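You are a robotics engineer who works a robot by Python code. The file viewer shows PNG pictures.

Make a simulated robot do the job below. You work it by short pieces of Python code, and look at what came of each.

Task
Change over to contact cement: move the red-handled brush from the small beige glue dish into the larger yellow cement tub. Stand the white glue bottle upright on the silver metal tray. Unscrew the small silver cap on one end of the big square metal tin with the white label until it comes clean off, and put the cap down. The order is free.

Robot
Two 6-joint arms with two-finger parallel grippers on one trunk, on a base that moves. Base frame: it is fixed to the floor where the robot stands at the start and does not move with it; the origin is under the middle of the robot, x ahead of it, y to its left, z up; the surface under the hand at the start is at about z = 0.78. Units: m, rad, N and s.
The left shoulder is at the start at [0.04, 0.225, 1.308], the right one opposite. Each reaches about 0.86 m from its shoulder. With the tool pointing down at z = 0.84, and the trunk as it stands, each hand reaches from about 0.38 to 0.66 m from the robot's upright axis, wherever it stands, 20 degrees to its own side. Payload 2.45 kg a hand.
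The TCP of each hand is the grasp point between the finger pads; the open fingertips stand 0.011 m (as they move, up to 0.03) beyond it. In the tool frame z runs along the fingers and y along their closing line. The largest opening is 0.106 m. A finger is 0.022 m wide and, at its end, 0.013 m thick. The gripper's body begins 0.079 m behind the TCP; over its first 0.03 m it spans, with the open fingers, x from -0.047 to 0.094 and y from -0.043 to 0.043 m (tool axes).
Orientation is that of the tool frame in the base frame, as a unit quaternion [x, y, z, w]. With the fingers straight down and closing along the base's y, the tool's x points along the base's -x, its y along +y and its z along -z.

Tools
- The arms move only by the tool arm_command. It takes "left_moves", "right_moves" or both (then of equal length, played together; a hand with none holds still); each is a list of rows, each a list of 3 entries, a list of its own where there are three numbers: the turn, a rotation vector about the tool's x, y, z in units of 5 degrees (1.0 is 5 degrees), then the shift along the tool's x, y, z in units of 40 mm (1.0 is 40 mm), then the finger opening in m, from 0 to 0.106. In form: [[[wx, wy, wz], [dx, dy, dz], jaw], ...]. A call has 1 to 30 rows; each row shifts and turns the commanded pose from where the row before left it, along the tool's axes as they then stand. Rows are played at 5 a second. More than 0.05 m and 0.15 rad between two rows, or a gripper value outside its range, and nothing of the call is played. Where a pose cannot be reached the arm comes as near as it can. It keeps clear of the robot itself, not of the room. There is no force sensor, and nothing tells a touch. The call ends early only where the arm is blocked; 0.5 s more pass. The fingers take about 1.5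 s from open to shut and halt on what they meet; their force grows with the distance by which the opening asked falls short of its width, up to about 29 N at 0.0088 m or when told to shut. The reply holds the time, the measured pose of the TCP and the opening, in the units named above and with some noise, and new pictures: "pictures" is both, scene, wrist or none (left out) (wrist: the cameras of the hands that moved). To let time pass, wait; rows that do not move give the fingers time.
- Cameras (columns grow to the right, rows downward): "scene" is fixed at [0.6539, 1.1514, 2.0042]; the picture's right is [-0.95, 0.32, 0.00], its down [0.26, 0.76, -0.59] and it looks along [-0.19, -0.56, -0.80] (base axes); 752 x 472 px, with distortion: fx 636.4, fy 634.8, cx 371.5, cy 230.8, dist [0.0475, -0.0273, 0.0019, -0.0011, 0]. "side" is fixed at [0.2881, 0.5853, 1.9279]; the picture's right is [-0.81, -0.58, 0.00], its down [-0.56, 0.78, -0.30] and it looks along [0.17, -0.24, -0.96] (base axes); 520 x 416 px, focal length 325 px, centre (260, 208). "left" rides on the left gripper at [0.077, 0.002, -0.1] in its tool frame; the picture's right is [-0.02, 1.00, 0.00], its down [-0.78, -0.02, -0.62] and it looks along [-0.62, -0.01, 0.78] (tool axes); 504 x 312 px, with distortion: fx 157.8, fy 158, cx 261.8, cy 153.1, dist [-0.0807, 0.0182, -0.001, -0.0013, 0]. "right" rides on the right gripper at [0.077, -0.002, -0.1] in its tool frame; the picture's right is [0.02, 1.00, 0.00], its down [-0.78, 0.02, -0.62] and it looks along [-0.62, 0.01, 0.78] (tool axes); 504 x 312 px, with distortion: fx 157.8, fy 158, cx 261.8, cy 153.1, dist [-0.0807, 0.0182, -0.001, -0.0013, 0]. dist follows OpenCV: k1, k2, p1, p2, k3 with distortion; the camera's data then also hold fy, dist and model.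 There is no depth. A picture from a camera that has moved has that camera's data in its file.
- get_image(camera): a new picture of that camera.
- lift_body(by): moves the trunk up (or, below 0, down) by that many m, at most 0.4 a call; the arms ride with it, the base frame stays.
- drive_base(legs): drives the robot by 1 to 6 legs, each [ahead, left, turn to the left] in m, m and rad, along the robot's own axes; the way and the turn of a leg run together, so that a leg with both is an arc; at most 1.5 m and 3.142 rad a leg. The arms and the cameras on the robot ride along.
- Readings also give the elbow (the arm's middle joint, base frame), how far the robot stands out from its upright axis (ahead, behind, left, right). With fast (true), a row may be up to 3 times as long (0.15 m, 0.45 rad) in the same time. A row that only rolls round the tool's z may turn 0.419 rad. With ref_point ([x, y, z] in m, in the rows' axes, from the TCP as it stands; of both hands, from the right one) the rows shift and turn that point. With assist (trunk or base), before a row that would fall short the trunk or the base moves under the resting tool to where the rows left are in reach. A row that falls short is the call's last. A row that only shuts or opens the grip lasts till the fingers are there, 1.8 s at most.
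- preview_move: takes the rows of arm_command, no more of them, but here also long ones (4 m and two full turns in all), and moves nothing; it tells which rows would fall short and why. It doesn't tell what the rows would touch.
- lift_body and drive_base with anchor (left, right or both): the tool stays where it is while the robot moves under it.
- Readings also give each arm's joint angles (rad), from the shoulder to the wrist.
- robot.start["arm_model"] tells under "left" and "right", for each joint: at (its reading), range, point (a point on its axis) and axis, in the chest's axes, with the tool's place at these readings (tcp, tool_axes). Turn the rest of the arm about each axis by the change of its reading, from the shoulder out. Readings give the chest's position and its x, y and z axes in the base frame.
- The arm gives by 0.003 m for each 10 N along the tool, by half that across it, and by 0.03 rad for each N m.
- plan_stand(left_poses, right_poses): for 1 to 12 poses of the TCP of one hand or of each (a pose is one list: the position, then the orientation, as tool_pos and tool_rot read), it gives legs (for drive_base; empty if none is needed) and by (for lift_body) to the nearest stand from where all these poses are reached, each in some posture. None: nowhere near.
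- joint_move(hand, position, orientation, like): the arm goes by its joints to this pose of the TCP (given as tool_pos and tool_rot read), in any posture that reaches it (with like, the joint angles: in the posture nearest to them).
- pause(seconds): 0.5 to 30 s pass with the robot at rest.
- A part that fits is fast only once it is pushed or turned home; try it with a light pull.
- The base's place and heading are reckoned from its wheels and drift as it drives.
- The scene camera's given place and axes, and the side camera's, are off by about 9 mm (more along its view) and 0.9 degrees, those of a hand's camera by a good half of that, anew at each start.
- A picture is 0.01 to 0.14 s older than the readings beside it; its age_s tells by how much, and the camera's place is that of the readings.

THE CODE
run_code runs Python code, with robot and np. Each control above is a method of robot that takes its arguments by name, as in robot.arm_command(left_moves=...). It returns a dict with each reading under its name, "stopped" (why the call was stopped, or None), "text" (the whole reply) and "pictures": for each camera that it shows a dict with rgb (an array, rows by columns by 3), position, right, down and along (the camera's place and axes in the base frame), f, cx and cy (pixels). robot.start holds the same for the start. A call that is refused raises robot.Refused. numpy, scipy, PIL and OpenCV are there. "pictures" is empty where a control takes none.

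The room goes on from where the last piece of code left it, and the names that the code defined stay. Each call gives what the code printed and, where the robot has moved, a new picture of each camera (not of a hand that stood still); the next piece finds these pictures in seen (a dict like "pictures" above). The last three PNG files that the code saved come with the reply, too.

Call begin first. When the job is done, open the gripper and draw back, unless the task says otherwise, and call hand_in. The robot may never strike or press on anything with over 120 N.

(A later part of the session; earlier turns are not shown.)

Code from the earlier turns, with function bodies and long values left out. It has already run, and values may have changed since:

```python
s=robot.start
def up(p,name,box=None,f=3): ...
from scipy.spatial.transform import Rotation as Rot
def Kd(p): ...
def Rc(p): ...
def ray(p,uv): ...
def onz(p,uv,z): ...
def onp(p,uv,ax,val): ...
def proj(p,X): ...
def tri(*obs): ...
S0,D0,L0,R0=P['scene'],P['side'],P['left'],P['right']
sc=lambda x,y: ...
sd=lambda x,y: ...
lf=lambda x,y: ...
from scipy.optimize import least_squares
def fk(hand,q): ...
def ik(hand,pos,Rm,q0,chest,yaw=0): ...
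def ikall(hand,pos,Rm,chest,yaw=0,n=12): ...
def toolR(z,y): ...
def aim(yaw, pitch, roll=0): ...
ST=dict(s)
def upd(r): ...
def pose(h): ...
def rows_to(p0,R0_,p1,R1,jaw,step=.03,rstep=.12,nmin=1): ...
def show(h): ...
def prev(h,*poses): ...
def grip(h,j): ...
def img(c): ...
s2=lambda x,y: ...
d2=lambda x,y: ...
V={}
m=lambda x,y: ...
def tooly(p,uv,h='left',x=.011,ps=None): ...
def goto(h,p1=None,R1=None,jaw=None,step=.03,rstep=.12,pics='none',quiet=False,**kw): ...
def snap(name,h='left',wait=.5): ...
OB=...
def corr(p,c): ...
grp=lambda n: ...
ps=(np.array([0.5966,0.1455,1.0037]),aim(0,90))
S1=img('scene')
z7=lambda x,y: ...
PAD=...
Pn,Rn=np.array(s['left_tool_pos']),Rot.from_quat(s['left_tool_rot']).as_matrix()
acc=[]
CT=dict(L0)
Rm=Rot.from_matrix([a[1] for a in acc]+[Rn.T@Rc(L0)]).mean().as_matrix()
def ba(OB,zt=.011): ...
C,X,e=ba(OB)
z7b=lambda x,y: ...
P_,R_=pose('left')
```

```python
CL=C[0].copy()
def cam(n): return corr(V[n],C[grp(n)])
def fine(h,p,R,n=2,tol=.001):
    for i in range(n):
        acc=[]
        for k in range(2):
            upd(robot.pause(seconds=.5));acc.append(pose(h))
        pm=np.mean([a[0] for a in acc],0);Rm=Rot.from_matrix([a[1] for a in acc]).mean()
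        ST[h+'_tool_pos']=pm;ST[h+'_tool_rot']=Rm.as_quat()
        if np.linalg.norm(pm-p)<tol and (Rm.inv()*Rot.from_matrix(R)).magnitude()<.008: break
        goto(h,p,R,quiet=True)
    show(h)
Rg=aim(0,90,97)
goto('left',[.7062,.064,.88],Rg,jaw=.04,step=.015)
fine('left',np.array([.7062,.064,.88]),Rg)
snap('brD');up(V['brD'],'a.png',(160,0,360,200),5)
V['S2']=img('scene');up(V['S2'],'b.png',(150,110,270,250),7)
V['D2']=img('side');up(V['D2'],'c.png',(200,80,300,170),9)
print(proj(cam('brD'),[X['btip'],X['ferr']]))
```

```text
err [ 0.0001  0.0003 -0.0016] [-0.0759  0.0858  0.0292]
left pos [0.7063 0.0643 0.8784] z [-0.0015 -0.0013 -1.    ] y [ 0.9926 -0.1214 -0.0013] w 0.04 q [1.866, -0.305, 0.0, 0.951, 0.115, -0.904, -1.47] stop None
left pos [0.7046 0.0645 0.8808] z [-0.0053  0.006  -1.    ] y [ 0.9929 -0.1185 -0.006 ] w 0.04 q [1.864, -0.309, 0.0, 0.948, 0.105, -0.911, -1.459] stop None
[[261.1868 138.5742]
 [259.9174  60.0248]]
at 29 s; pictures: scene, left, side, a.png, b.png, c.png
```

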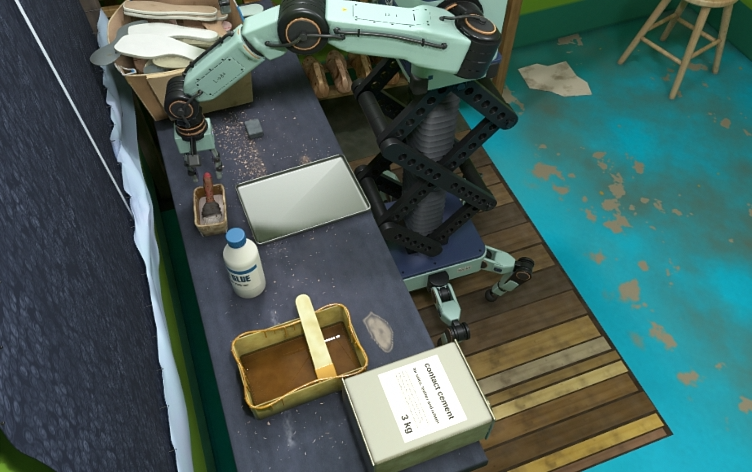

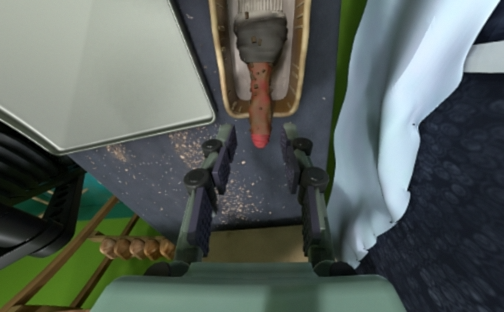

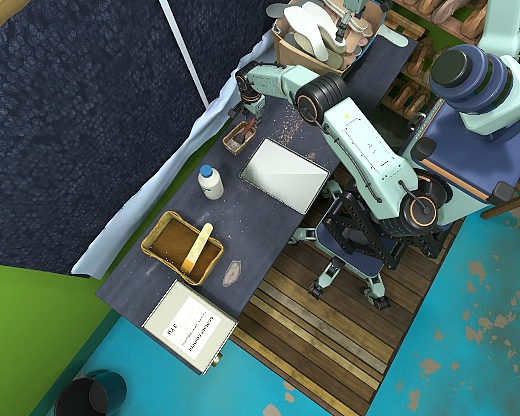

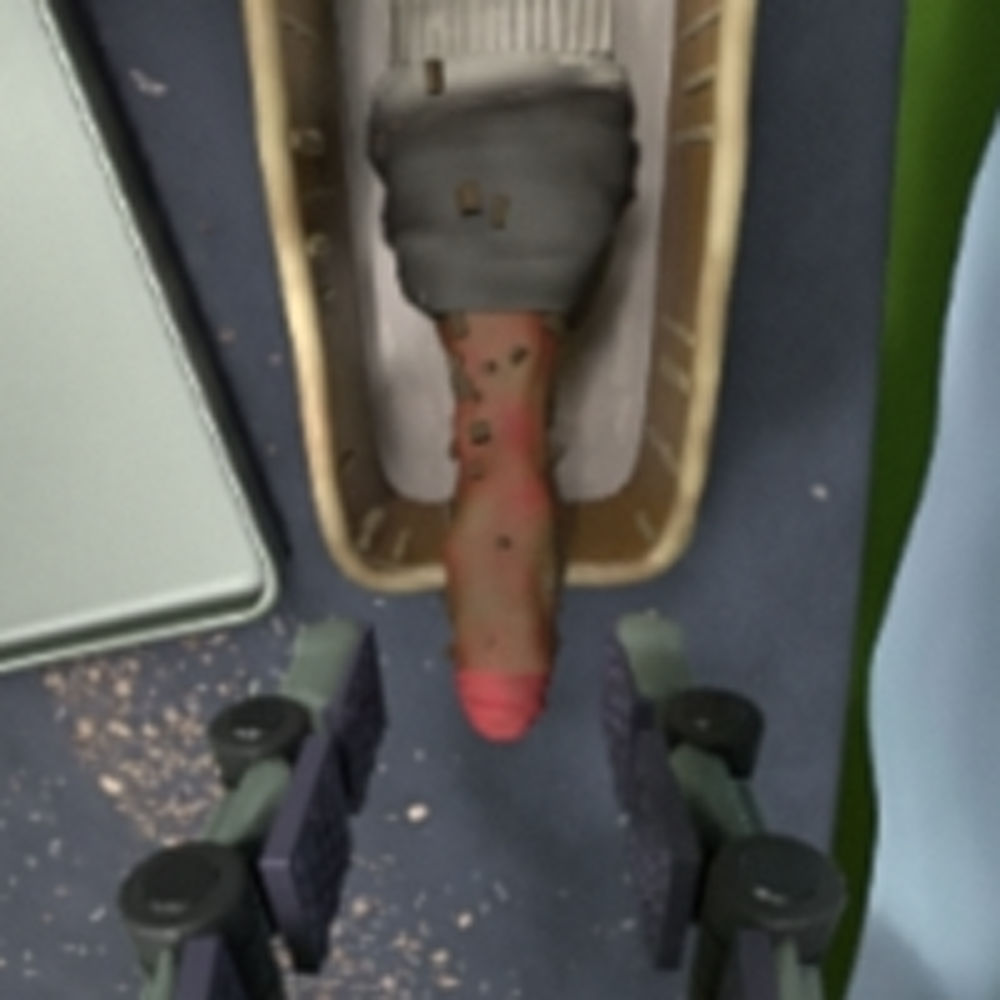

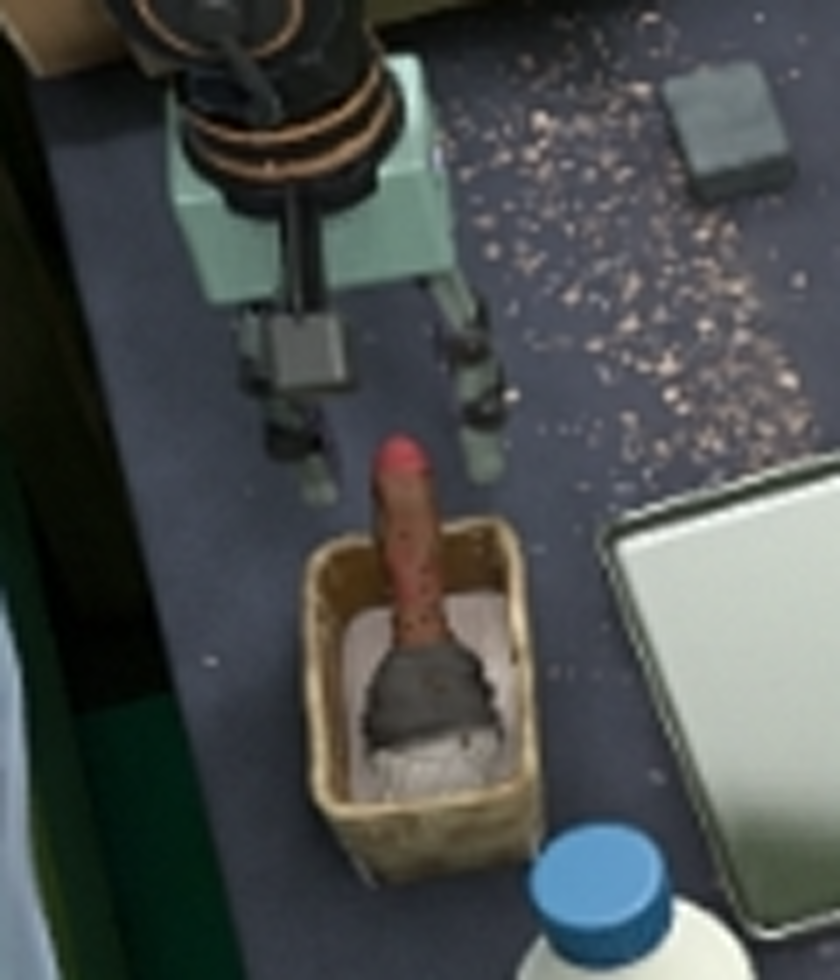

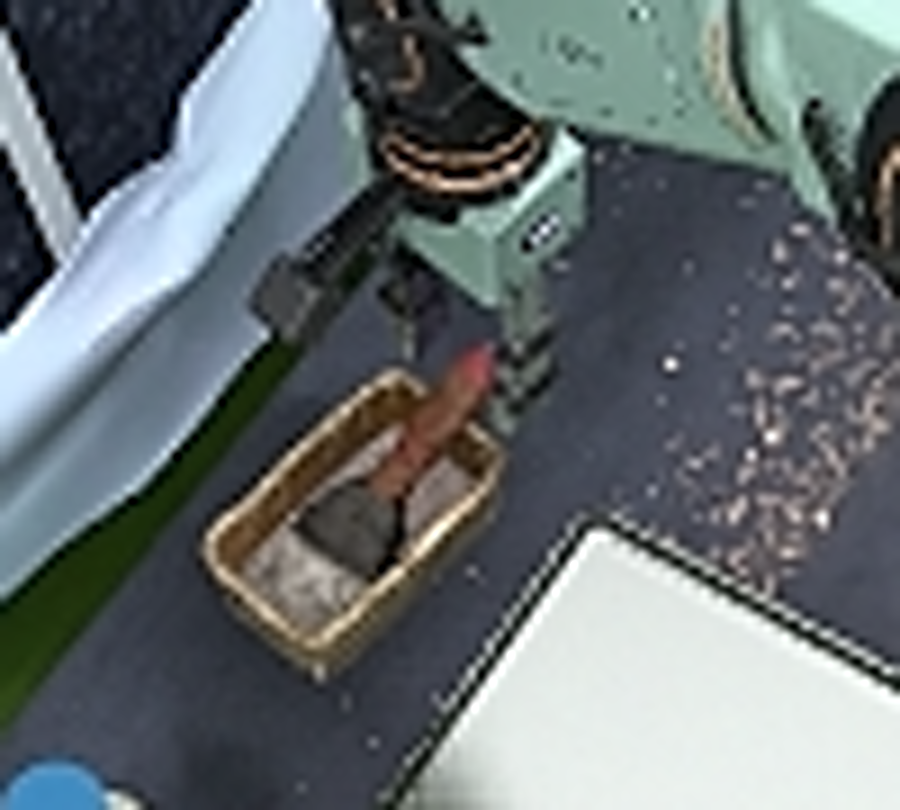

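```python
goto('left',[.706,.0635,.8595],Rg,step=.007)
snap('brE');up(V['brE'],'a.png',(160,0,360,200),5);show('left')
V['S2']=img('scene');up(V['S2'],'b.png',(150,110,270,250),7)
```

```text
err [ 0.001   0.0009 -0.0001] [-0.066   0.2475 -0.2941]
left pos [0.707  0.0644 0.8594] z [-0.0043 -0.0011 -1.    ] y [ 0.9919 -0.127  -0.0041] w 0.04 q [1.803, -0.3, 0.0, 0.899, 0.089, -0.901, -1.461] stop None
left pos [0.7069 0.0643 0.8595] z [-0.0028  0.0002 -1.    ] y [ 0.9921 -0.1257 -0.0028] w 0.04 q [1.805, -0.302, 0.0, 0.902, 0.089, -0.897, -1.459] stop None
at 31 s; pictures: scene, left, side, a.png, b.png
```

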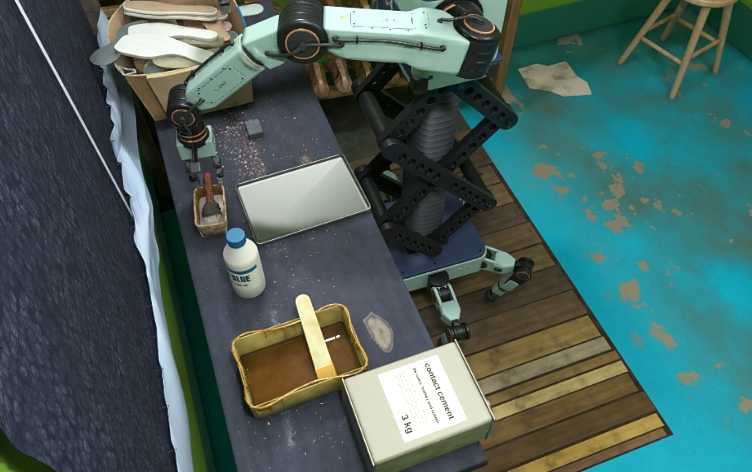

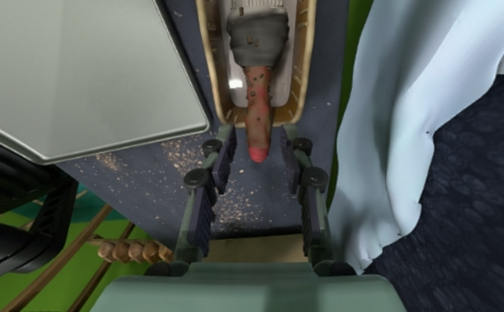

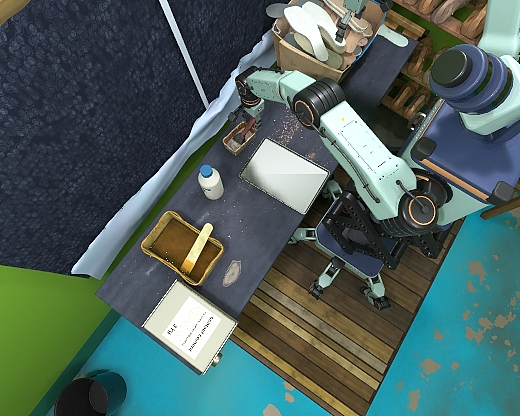

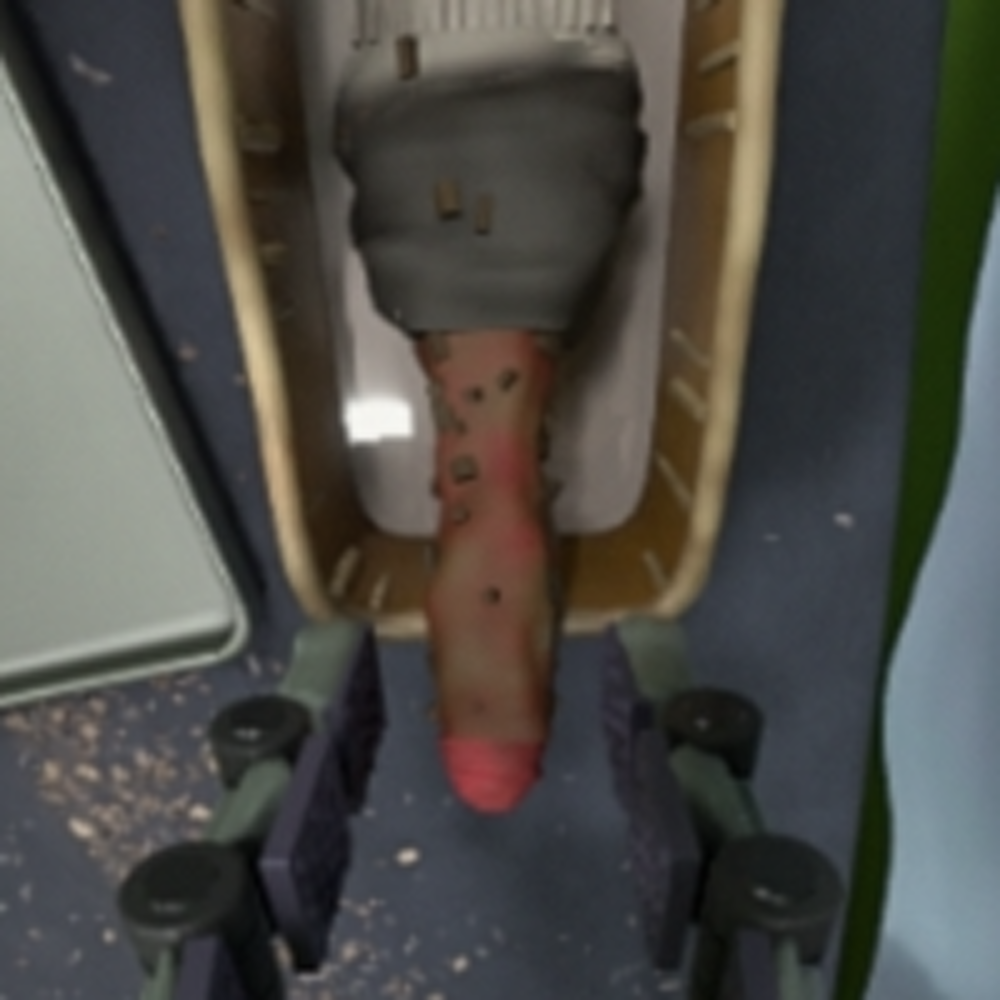

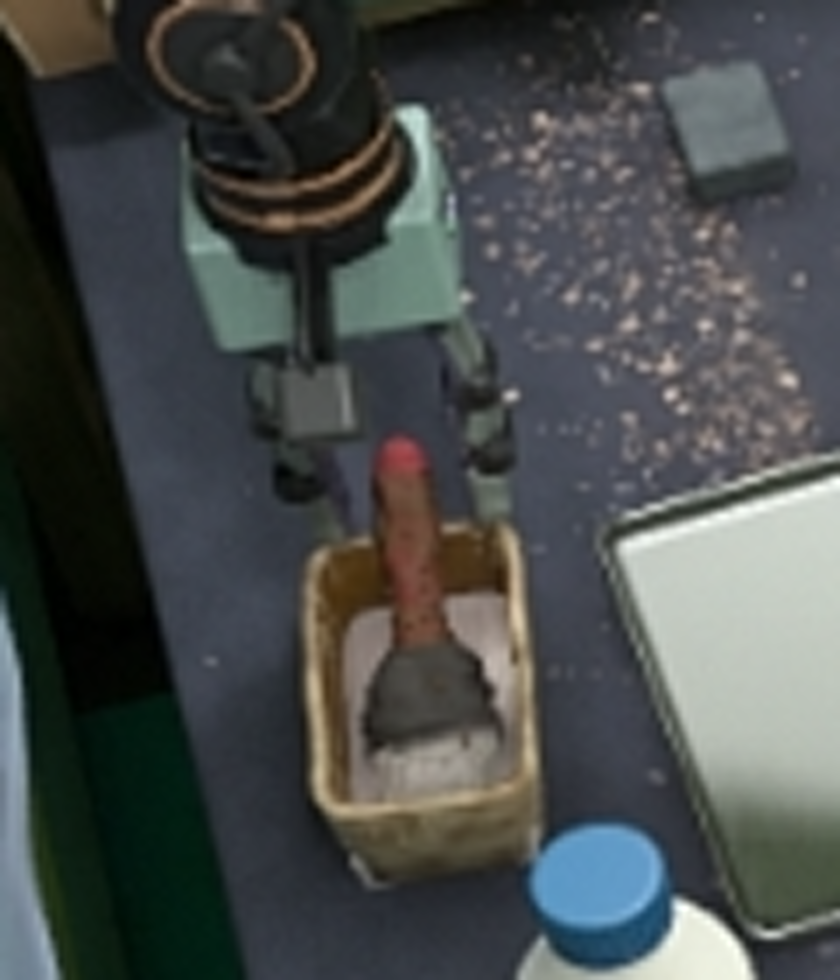

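```python
upd(robot.arm_command(left_moves=[[[0,0,0],[0,0,-.015],.03],[[0,0,0],[0,0,0],.022]],pictures='none'))
grip('left',0.0)
snap('brF');
goto('left',[.706,.0635,.895],Rg,step=.007)
snap('brG')
up(np.hstack([V[k]['rgb'][0:200,160:360] for k in('brF','brG')]),'a.png',None,4)
V['S2']=img('scene');up(V['S2'],'b.png',(150,110,270,250),7)
```

```text
left pos [0.7069 0.0629 0.86  ] z [-0.0028  0.0002 -1.    ] y [ 0.9923 -0.1242 -0.0028] w 0.0215 q [1.808, -0.304, 0.0, 0.906, 0.089, -0.894, -1.457] stop None
err [-0.0002  0.0004 -0.0004] [ 0.0099  0.1617 -0.1325]
left pos [0.7058 0.0639 0.8946] z [-0.0028  0.0002 -1.    ] y [ 0.9923 -0.1242 -0.0028] w 0.0215 q [1.899, -0.309, 0.0, 0.969, 0.124, -0.92, -1.478] stop None
at 36 s; pictures: scene, left, side, a.png, b.png
```

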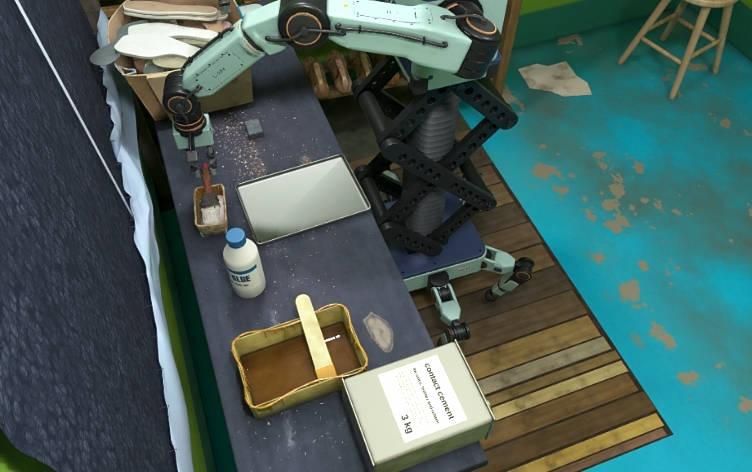

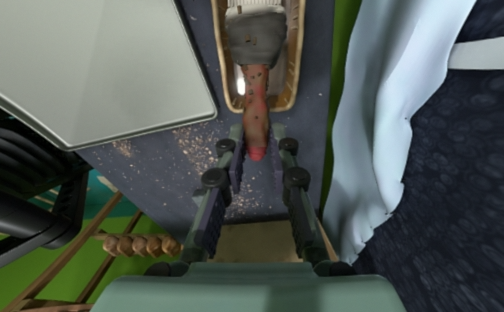

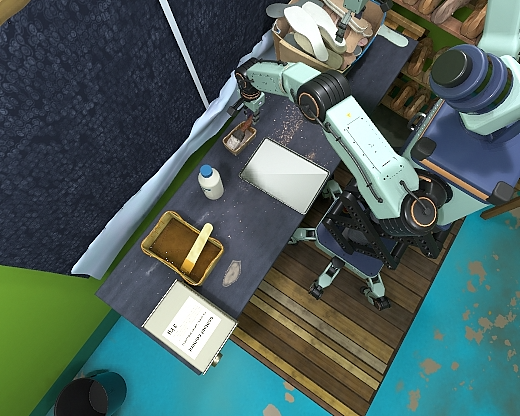

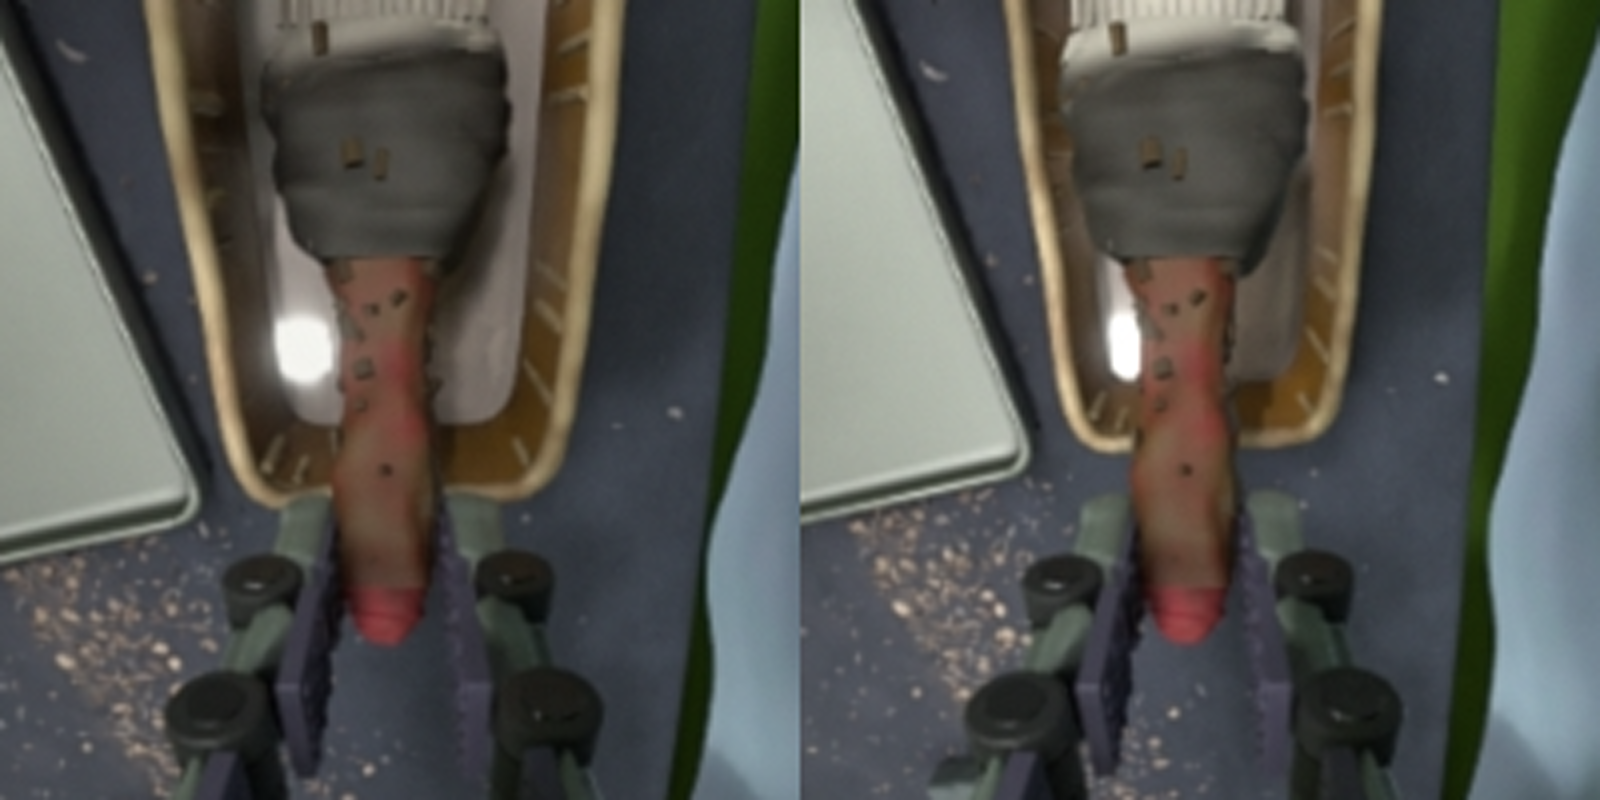

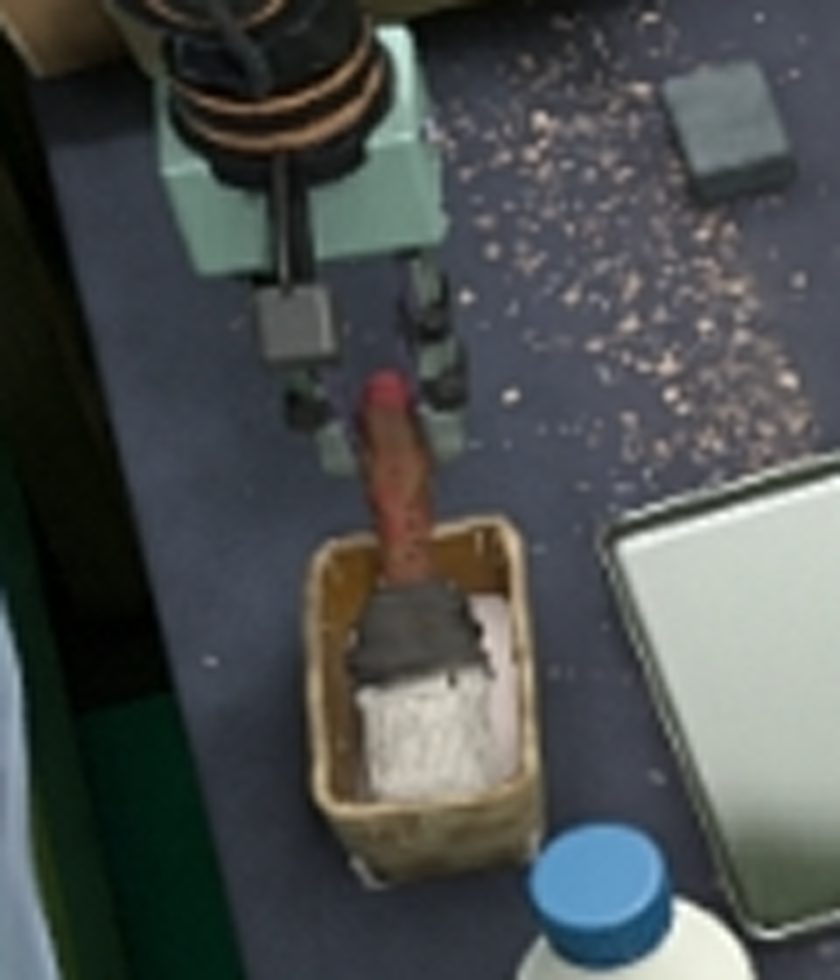

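```python
goto('left',[.70,.075,.96],Rg,step=.012)
snap('brH')
V['S3']=img('scene');up(V['S3'],'b.png',(150,100,270,240),7)
V['D3']=img('side');up(V['D3'],'c.png',(200,80,300,170),9)
```

```text
err [-0.0005  0.0008 -0.0009] [-0.1717 -0.1519 -0.2184]
left pos [0.6995 0.0758 0.9591] z [ 0.0026 -0.003  -1.    ] y [ 0.9921 -0.1256  0.003 ] w 0.0215 q [2.075, -0.305, 0.0, 1.098, 0.18, -0.965, -1.529] stop None
at 38 s; pictures: scene, left, side, b.png, c.png
```

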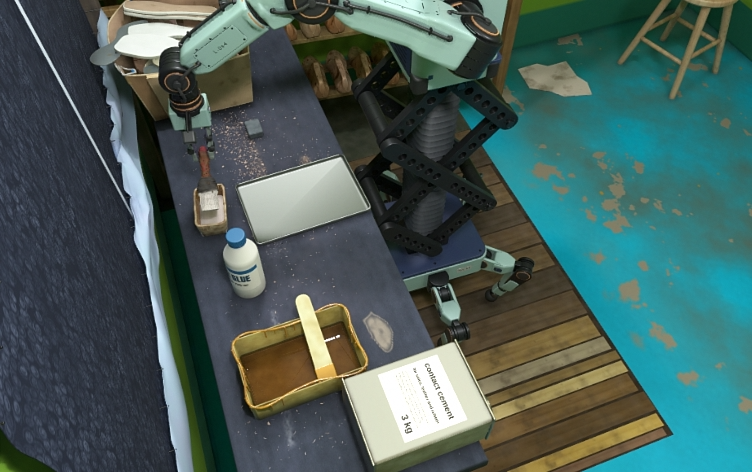

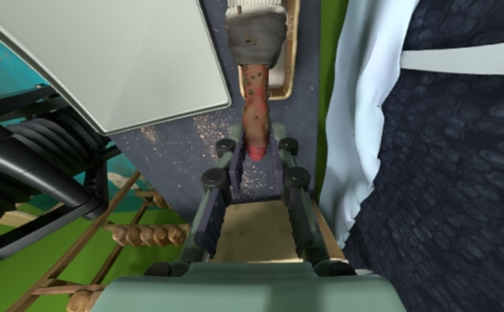

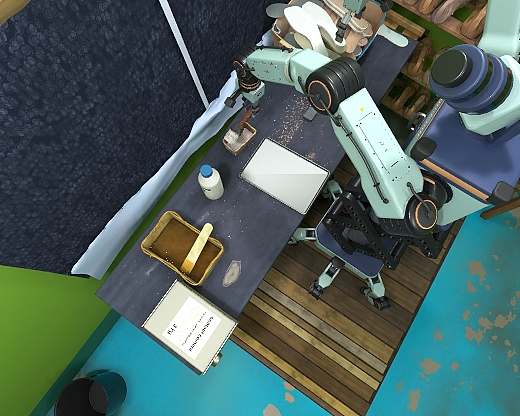

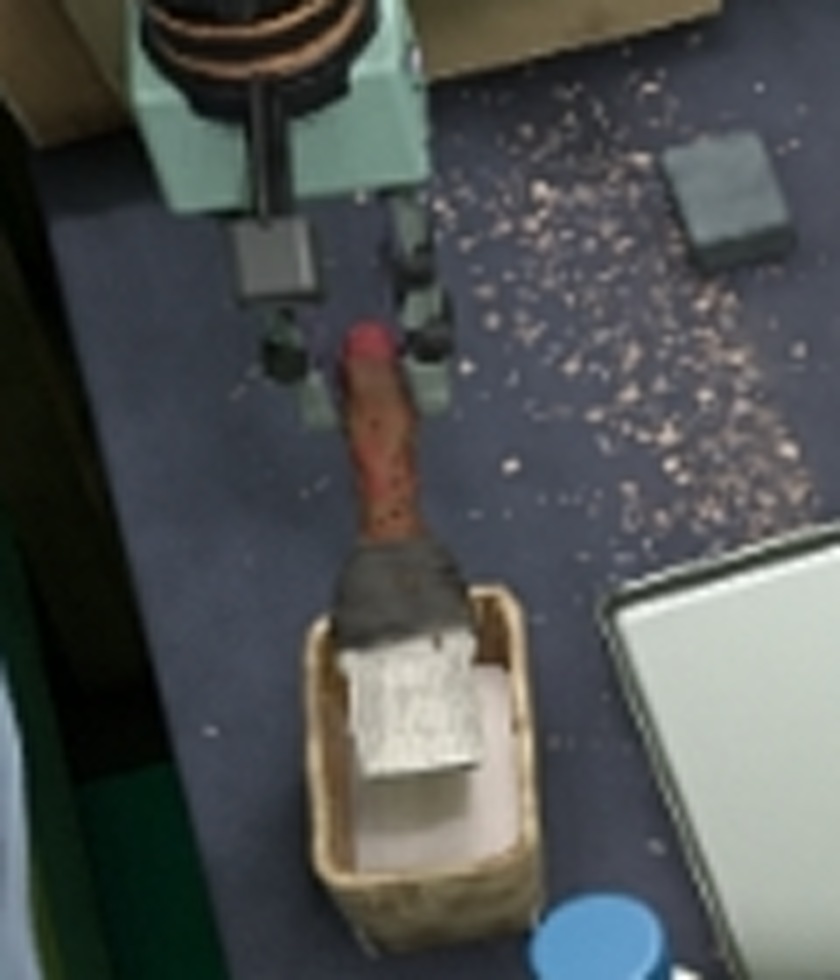

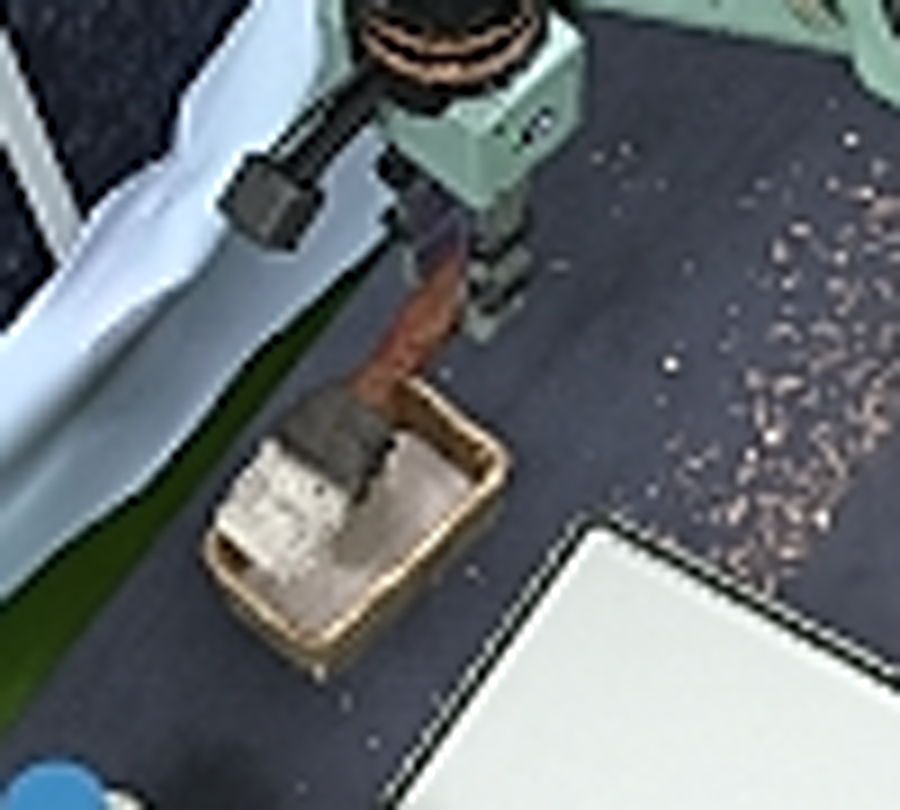

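```python
Z=lambda x0,y0,f:(lambda x,y:(x0+(x+.5)/f-.5,y0+(y+.5)/f-.5))
a=Z(150,100,7);b=Z(200,80,9)
tp,tR=V['brH']['tp'],V['brH']['tR']
for n,u,v in(('end',(422,766),(250,553)),('endL',(365,772),(217,522)),('endR',(480,760),(290,582)),('ferr',(392,541),(372,400)),('ferr end',(408,642),(310,468))):
    x,e=tri((cam('S3'),a(*u)),(cam('D3'),b(*v)));print(n,x,e,tR.T@(x-tp))
print('liq far-right',tri((cam('tubA'),lf(727,383)),(cam('botA'),lf(943,413)),(cam('S0'),sc(273,682)),(cam('D0'),sd(331,514))))
print('liq far-left',tri((cam('tubA'),lf(902,376)),(cam('botA'),lf(1062,410)),(cam('D0'),sd(240,632))))
print('liq near-right',tri((cam('tubA'),lf(675,22)),(cam('S0'),sc(580,575))))
print('liq near-left',tri((cam('tubA'),lf(928,4)),(cam('botA'),lf(1146,128))))
print('stick low a',tri((cam('tubA'),lf(907,190)),(cam('botA'),lf(1107,261)),(cam('D0'),sd(362,720))))
print('stick low b',tri((cam('tubA'),lf(907,120)),(cam('botA'),lf(1119,207)),(cam('D0'),sd(400,738))))
for q in[(740,441),(780,436),(820,430),(860,431),(900,432)]:print('far rim',onz(cam('tubA'),lf(*q),.858))
for q in[(247,650),(262,700),(282,750),(290,800)]:print('far rim S',onz(cam('S0'),sc(*q),.858))
up(S0,'a.png',(220,290,380,430),8)
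up(V['tubA'],'b.png',(190,0,350,160),7)
```

```text
end [0.7148 0.1959 0.8939] [0.0001, 0.0001] [ 0.1214 -0.0003  0.0654]
endL [0.7324 0.1936 0.8957] [0.0004, 0.0004] [0.1214 0.0175 0.0636]
endR [0.6971 0.1943 0.8876] [0.0005, 0.0005] [ 0.1176 -0.0176  0.0716]
ferr [0.7055 0.1256 0.9218] [0.0008, 0.0008] [ 0.0504 -0.0005  0.0377]
ferr end [0.7094 0.161  0.9139] [0.0004, 0.0004] [ 0.086  -0.0012  0.0455]
liq far-right (array([0.7198, 0.5243, 0.8114]), [0.0079, 0.0119, 0.0074, 0.0043])
liq far-left (array([0.7212, 0.6496, 0.7975]), [0.0024, 0.0014, 0.0026])
liq near-right (array([0.5058, 0.5054, 0.7934]), [0.0003, 0.0003])
liq near-left (array([0.5027, 0.6399, 0.7949]), [0.003, 0.003])
stick low a (array([0.59  , 0.6428, 0.7932]), [0.0024, 0.0011, 0.0018])
stick low b (array([0.5524, 0.6363, 0.7966]), [0.001, 0.0005, 0.0008])
far rim [0.738  0.5284 0.858 ]
far rim [0.7343 0.5566 0.858 ]
far rim [0.7298 0.5842 0.858 ]
far rim [0.7312 0.612  0.858 ]
far rim [0.7325 0.64   0.858 ]
far rim S [0.7356 0.5223 0.858 ]
far rim S [0.7332 0.5603 0.858 ]
far rim S [0.7279 0.598  0.858 ]
far rim S [0.7297 0.632  0.858 ]
at 38 s; pictures: a.png, b.png
```

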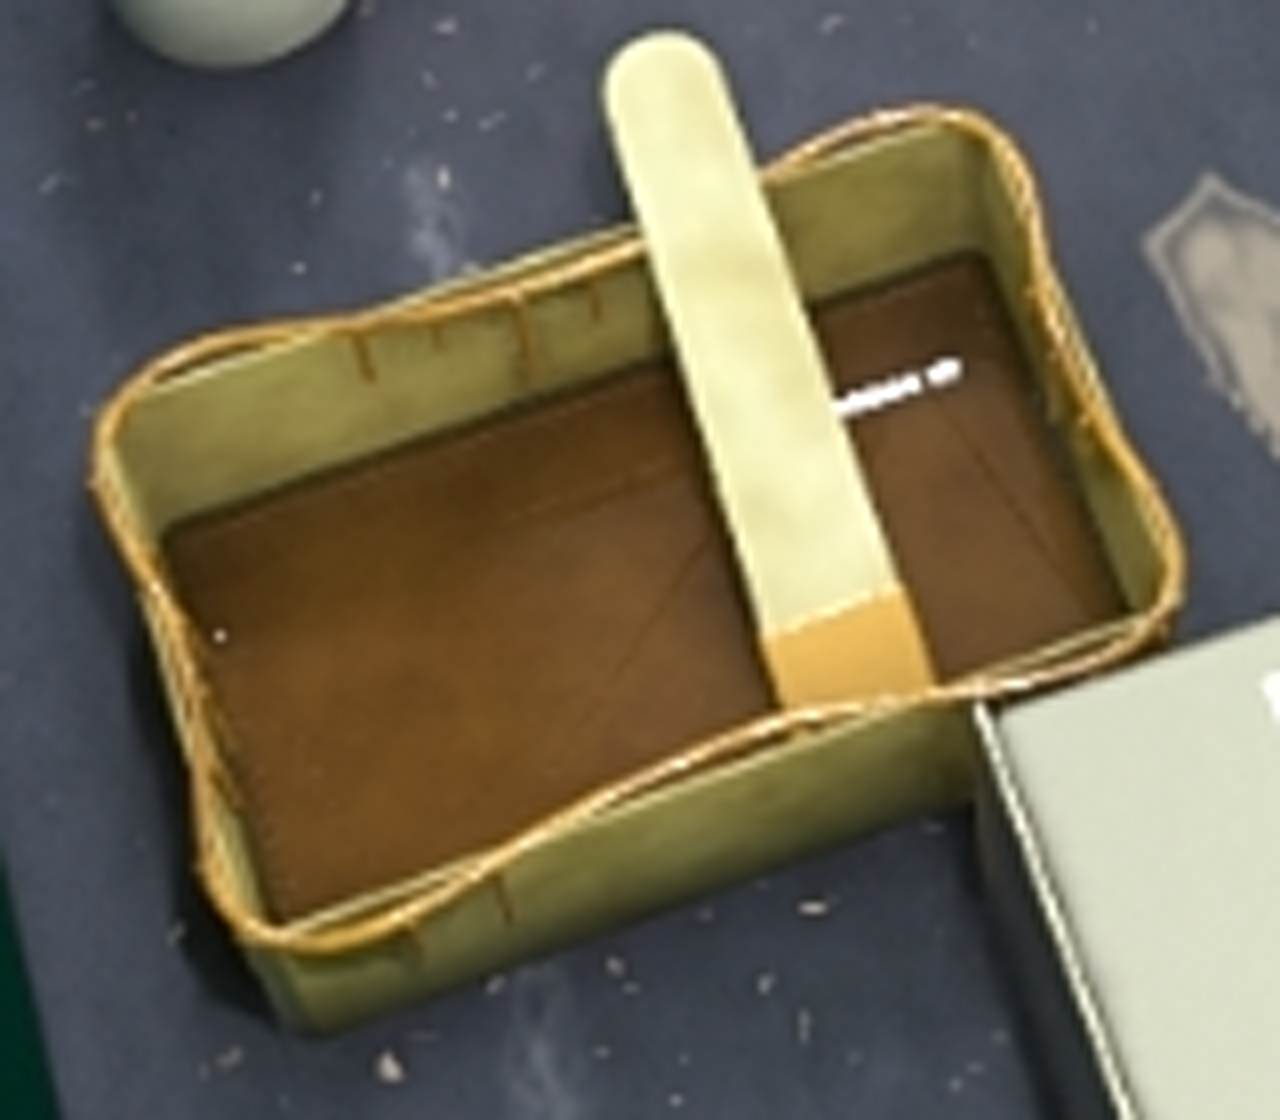

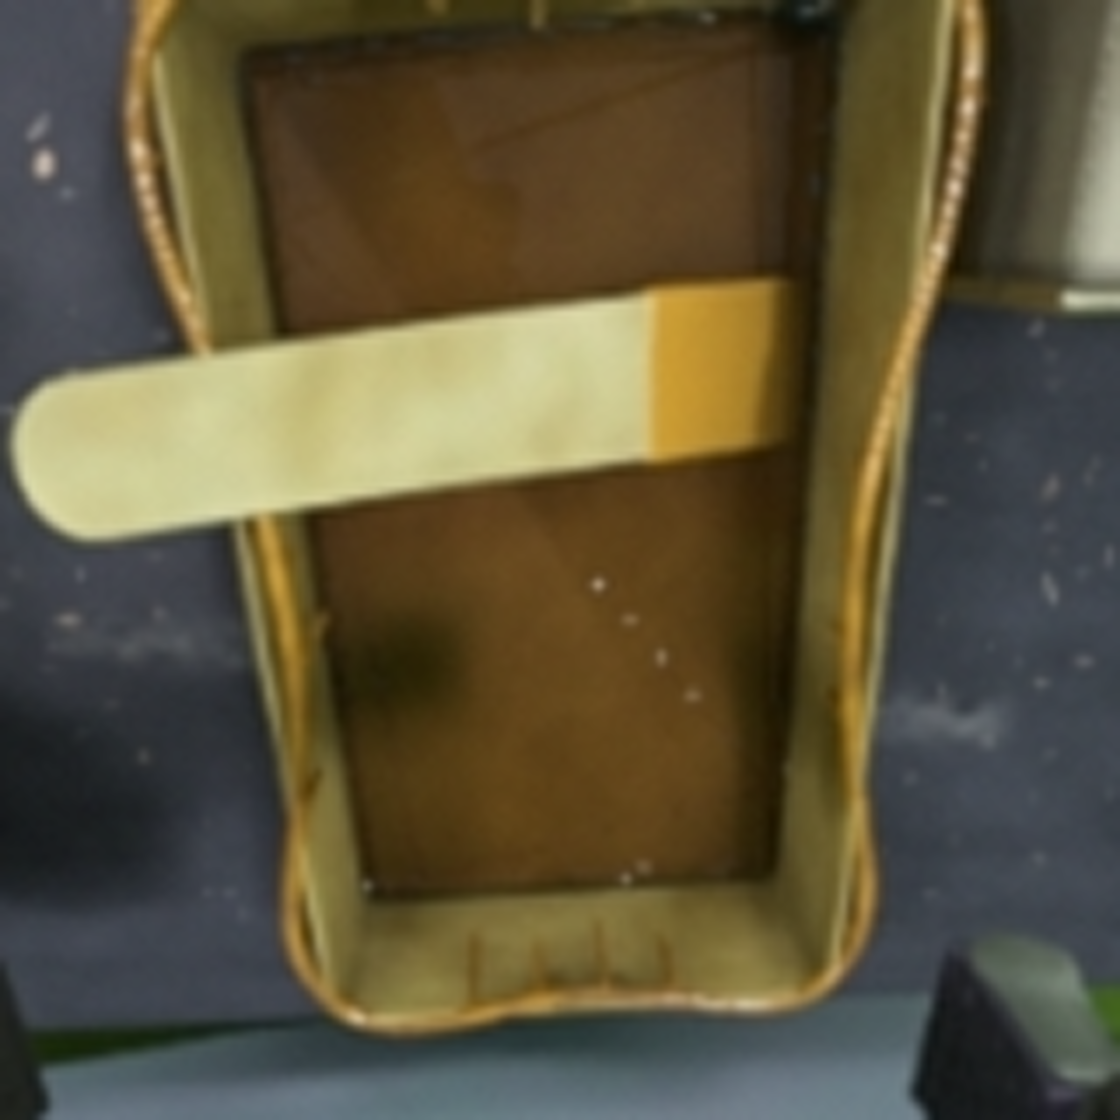

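```python
path=[([.67,.15,1.05],aim(0,90,70)),([.66,.24,1.08],aim(0,85,10)),([.68,.45,1.08],aim(0,80,0)),([.728,.58,1.02],aim(0,64,0))]
prev('left',*path,([.734,.58,.903],aim(0,64,0)))
for p,R in path: goto('left',p,R,step=.025,rstep=.1)
snap('brI');up(V['brI'],'a.png',None,3)
```

```text
every row is in reach
err [-0.0014  0.0015  0.0001] [0.1596 0.0281 0.3633]
left pos [0.6686 0.1515 1.0501] z [-0.0005  0.0028 -1.    ] y [0.9375 0.348  0.0005] w 0.0215 q [2.361, -0.18, 0.0, 1.365, 0.15, -0.993, -1.173] stop None
err [ 0.0006 -0.002   0.0011] [-0.1021 -0.1692 -0.1129]
left pos [0.6606 0.238  1.0811] z [ 0.0901 -0.002  -0.9959] y [0.1749 0.9845 0.0139] w 0.0215 q [2.489, 0.037, 0.0, 1.51, -0.031, -0.888, -0.18] stop None
err [ 0.0009 -0.0005 -0.0009] [-0.1242  0.0158  0.1042]
left pos [0.6809 0.4495 1.0791] z [ 0.1734 -0.0018 -0.9849] y [-0.0018  1.     -0.0022] w 0.0215 q [2.419, 0.518, 0.0, 1.246, -0.38, -0.969, -0.194] stop None
err [-0.0027  0.0002 -0.0007] [ 0.1632  0.234  -0.1975]
left pos [0.7253 0.5802 1.0193] z [ 0.4347  0.0011 -0.9006] y [0.0035 1.     0.0028] w 0.0215 q [2.129, 0.702, 0.0, 0.88, -0.101, -0.777, -0.632] stop None
at 47 s; pictures: scene, left, side, a.png
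```

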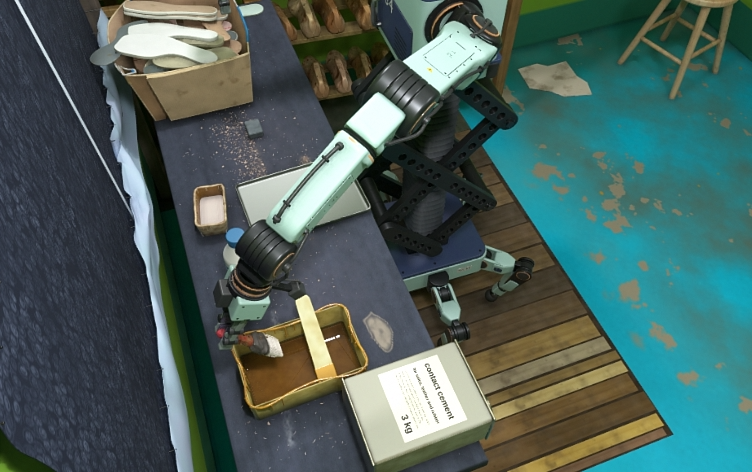

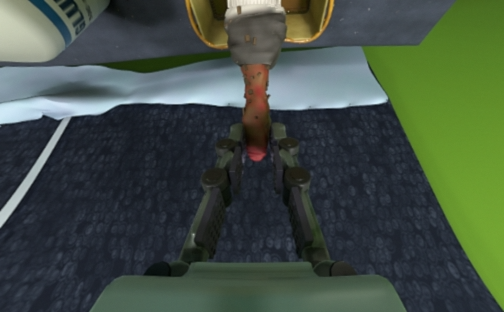

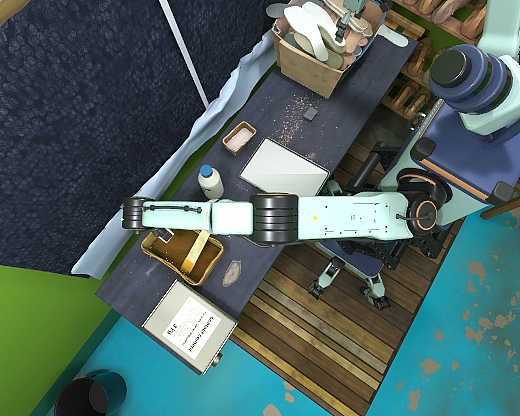

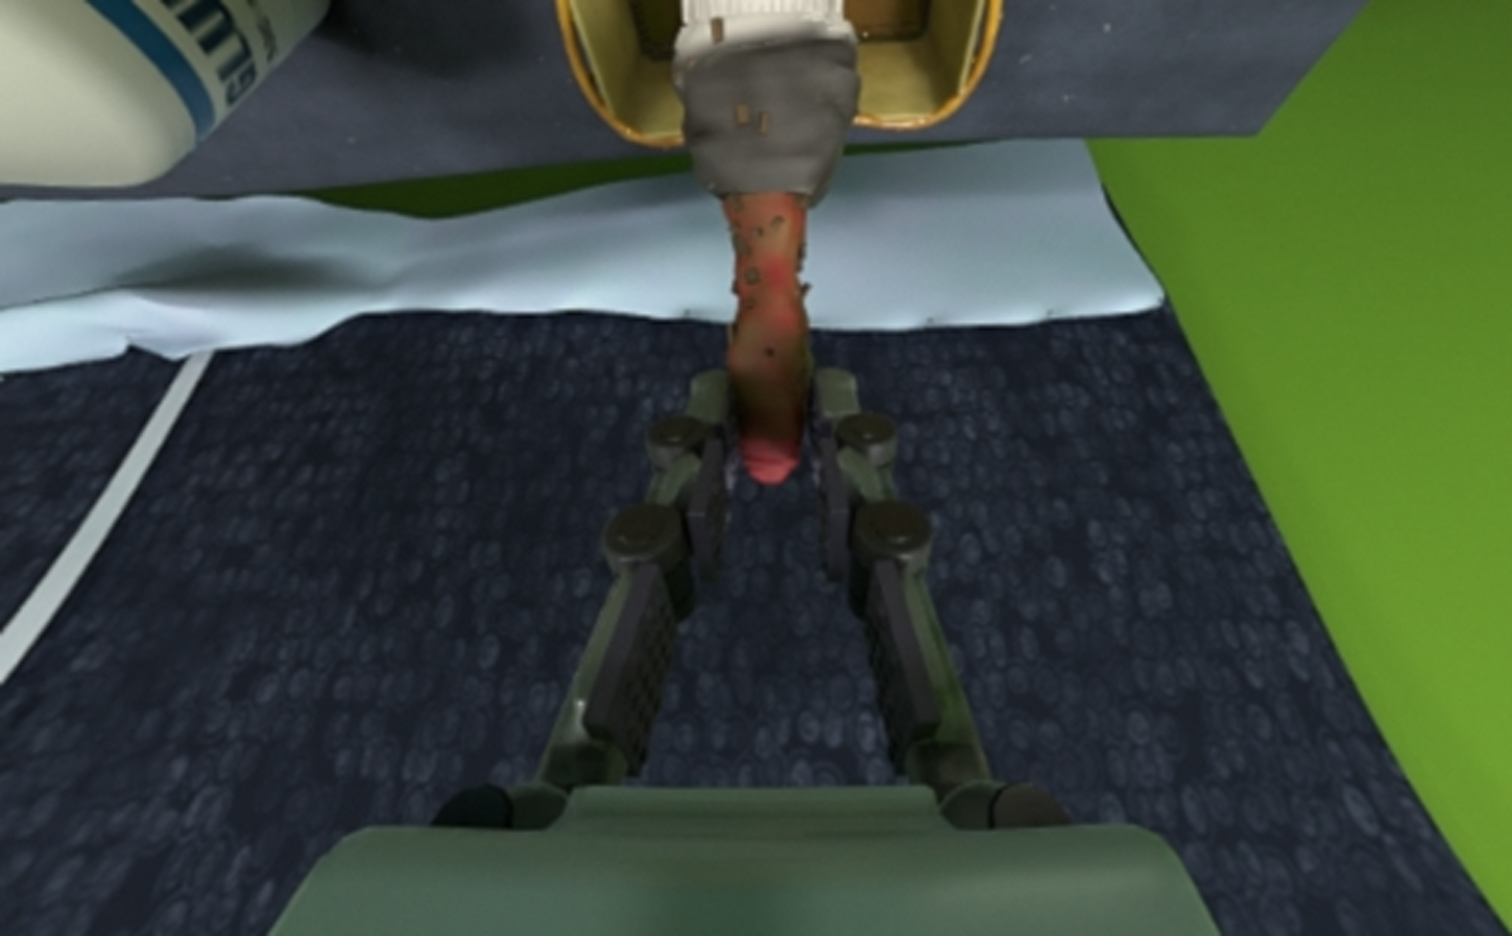

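```python
Rt=aim(0,64,0)
goto('left',[.728,.582,.915],Rt,step=.012)
snap('brJ');up(V['brJ'],'a.png',(150,0,370,200),5);show('left')
V['S4']=img('scene');up(V['S4'],'b.png',(200,280,380,430),7)
V['D4']=img('side');up(V['D4'],'c.png',(120,190,240,300),8)
```

```text
err [ 0.0031 -0.0005 -0.0003] [ 0.1116 -0.2383  0.0258]
left pos [0.7311 0.5815 0.9147] z [ 0.4421  0.0019 -0.897 ] y [-0.0005  1.      0.0019] w 0.0215 q [1.848, 0.672, 0.0, 0.775, 0.183, -0.663, -0.812] stop None
left pos [0.7312 0.5814 0.9148] z [ 0.4421  0.0015 -0.897 ] y [0.0015 1.     0.0024] w 0.0215 q [1.848, 0.672, 0.0, 0.775, 0.183, -0.663, -0.812] stop None
at 50 s; pictures: scene, left, side, a.png, b.png, c.png
```

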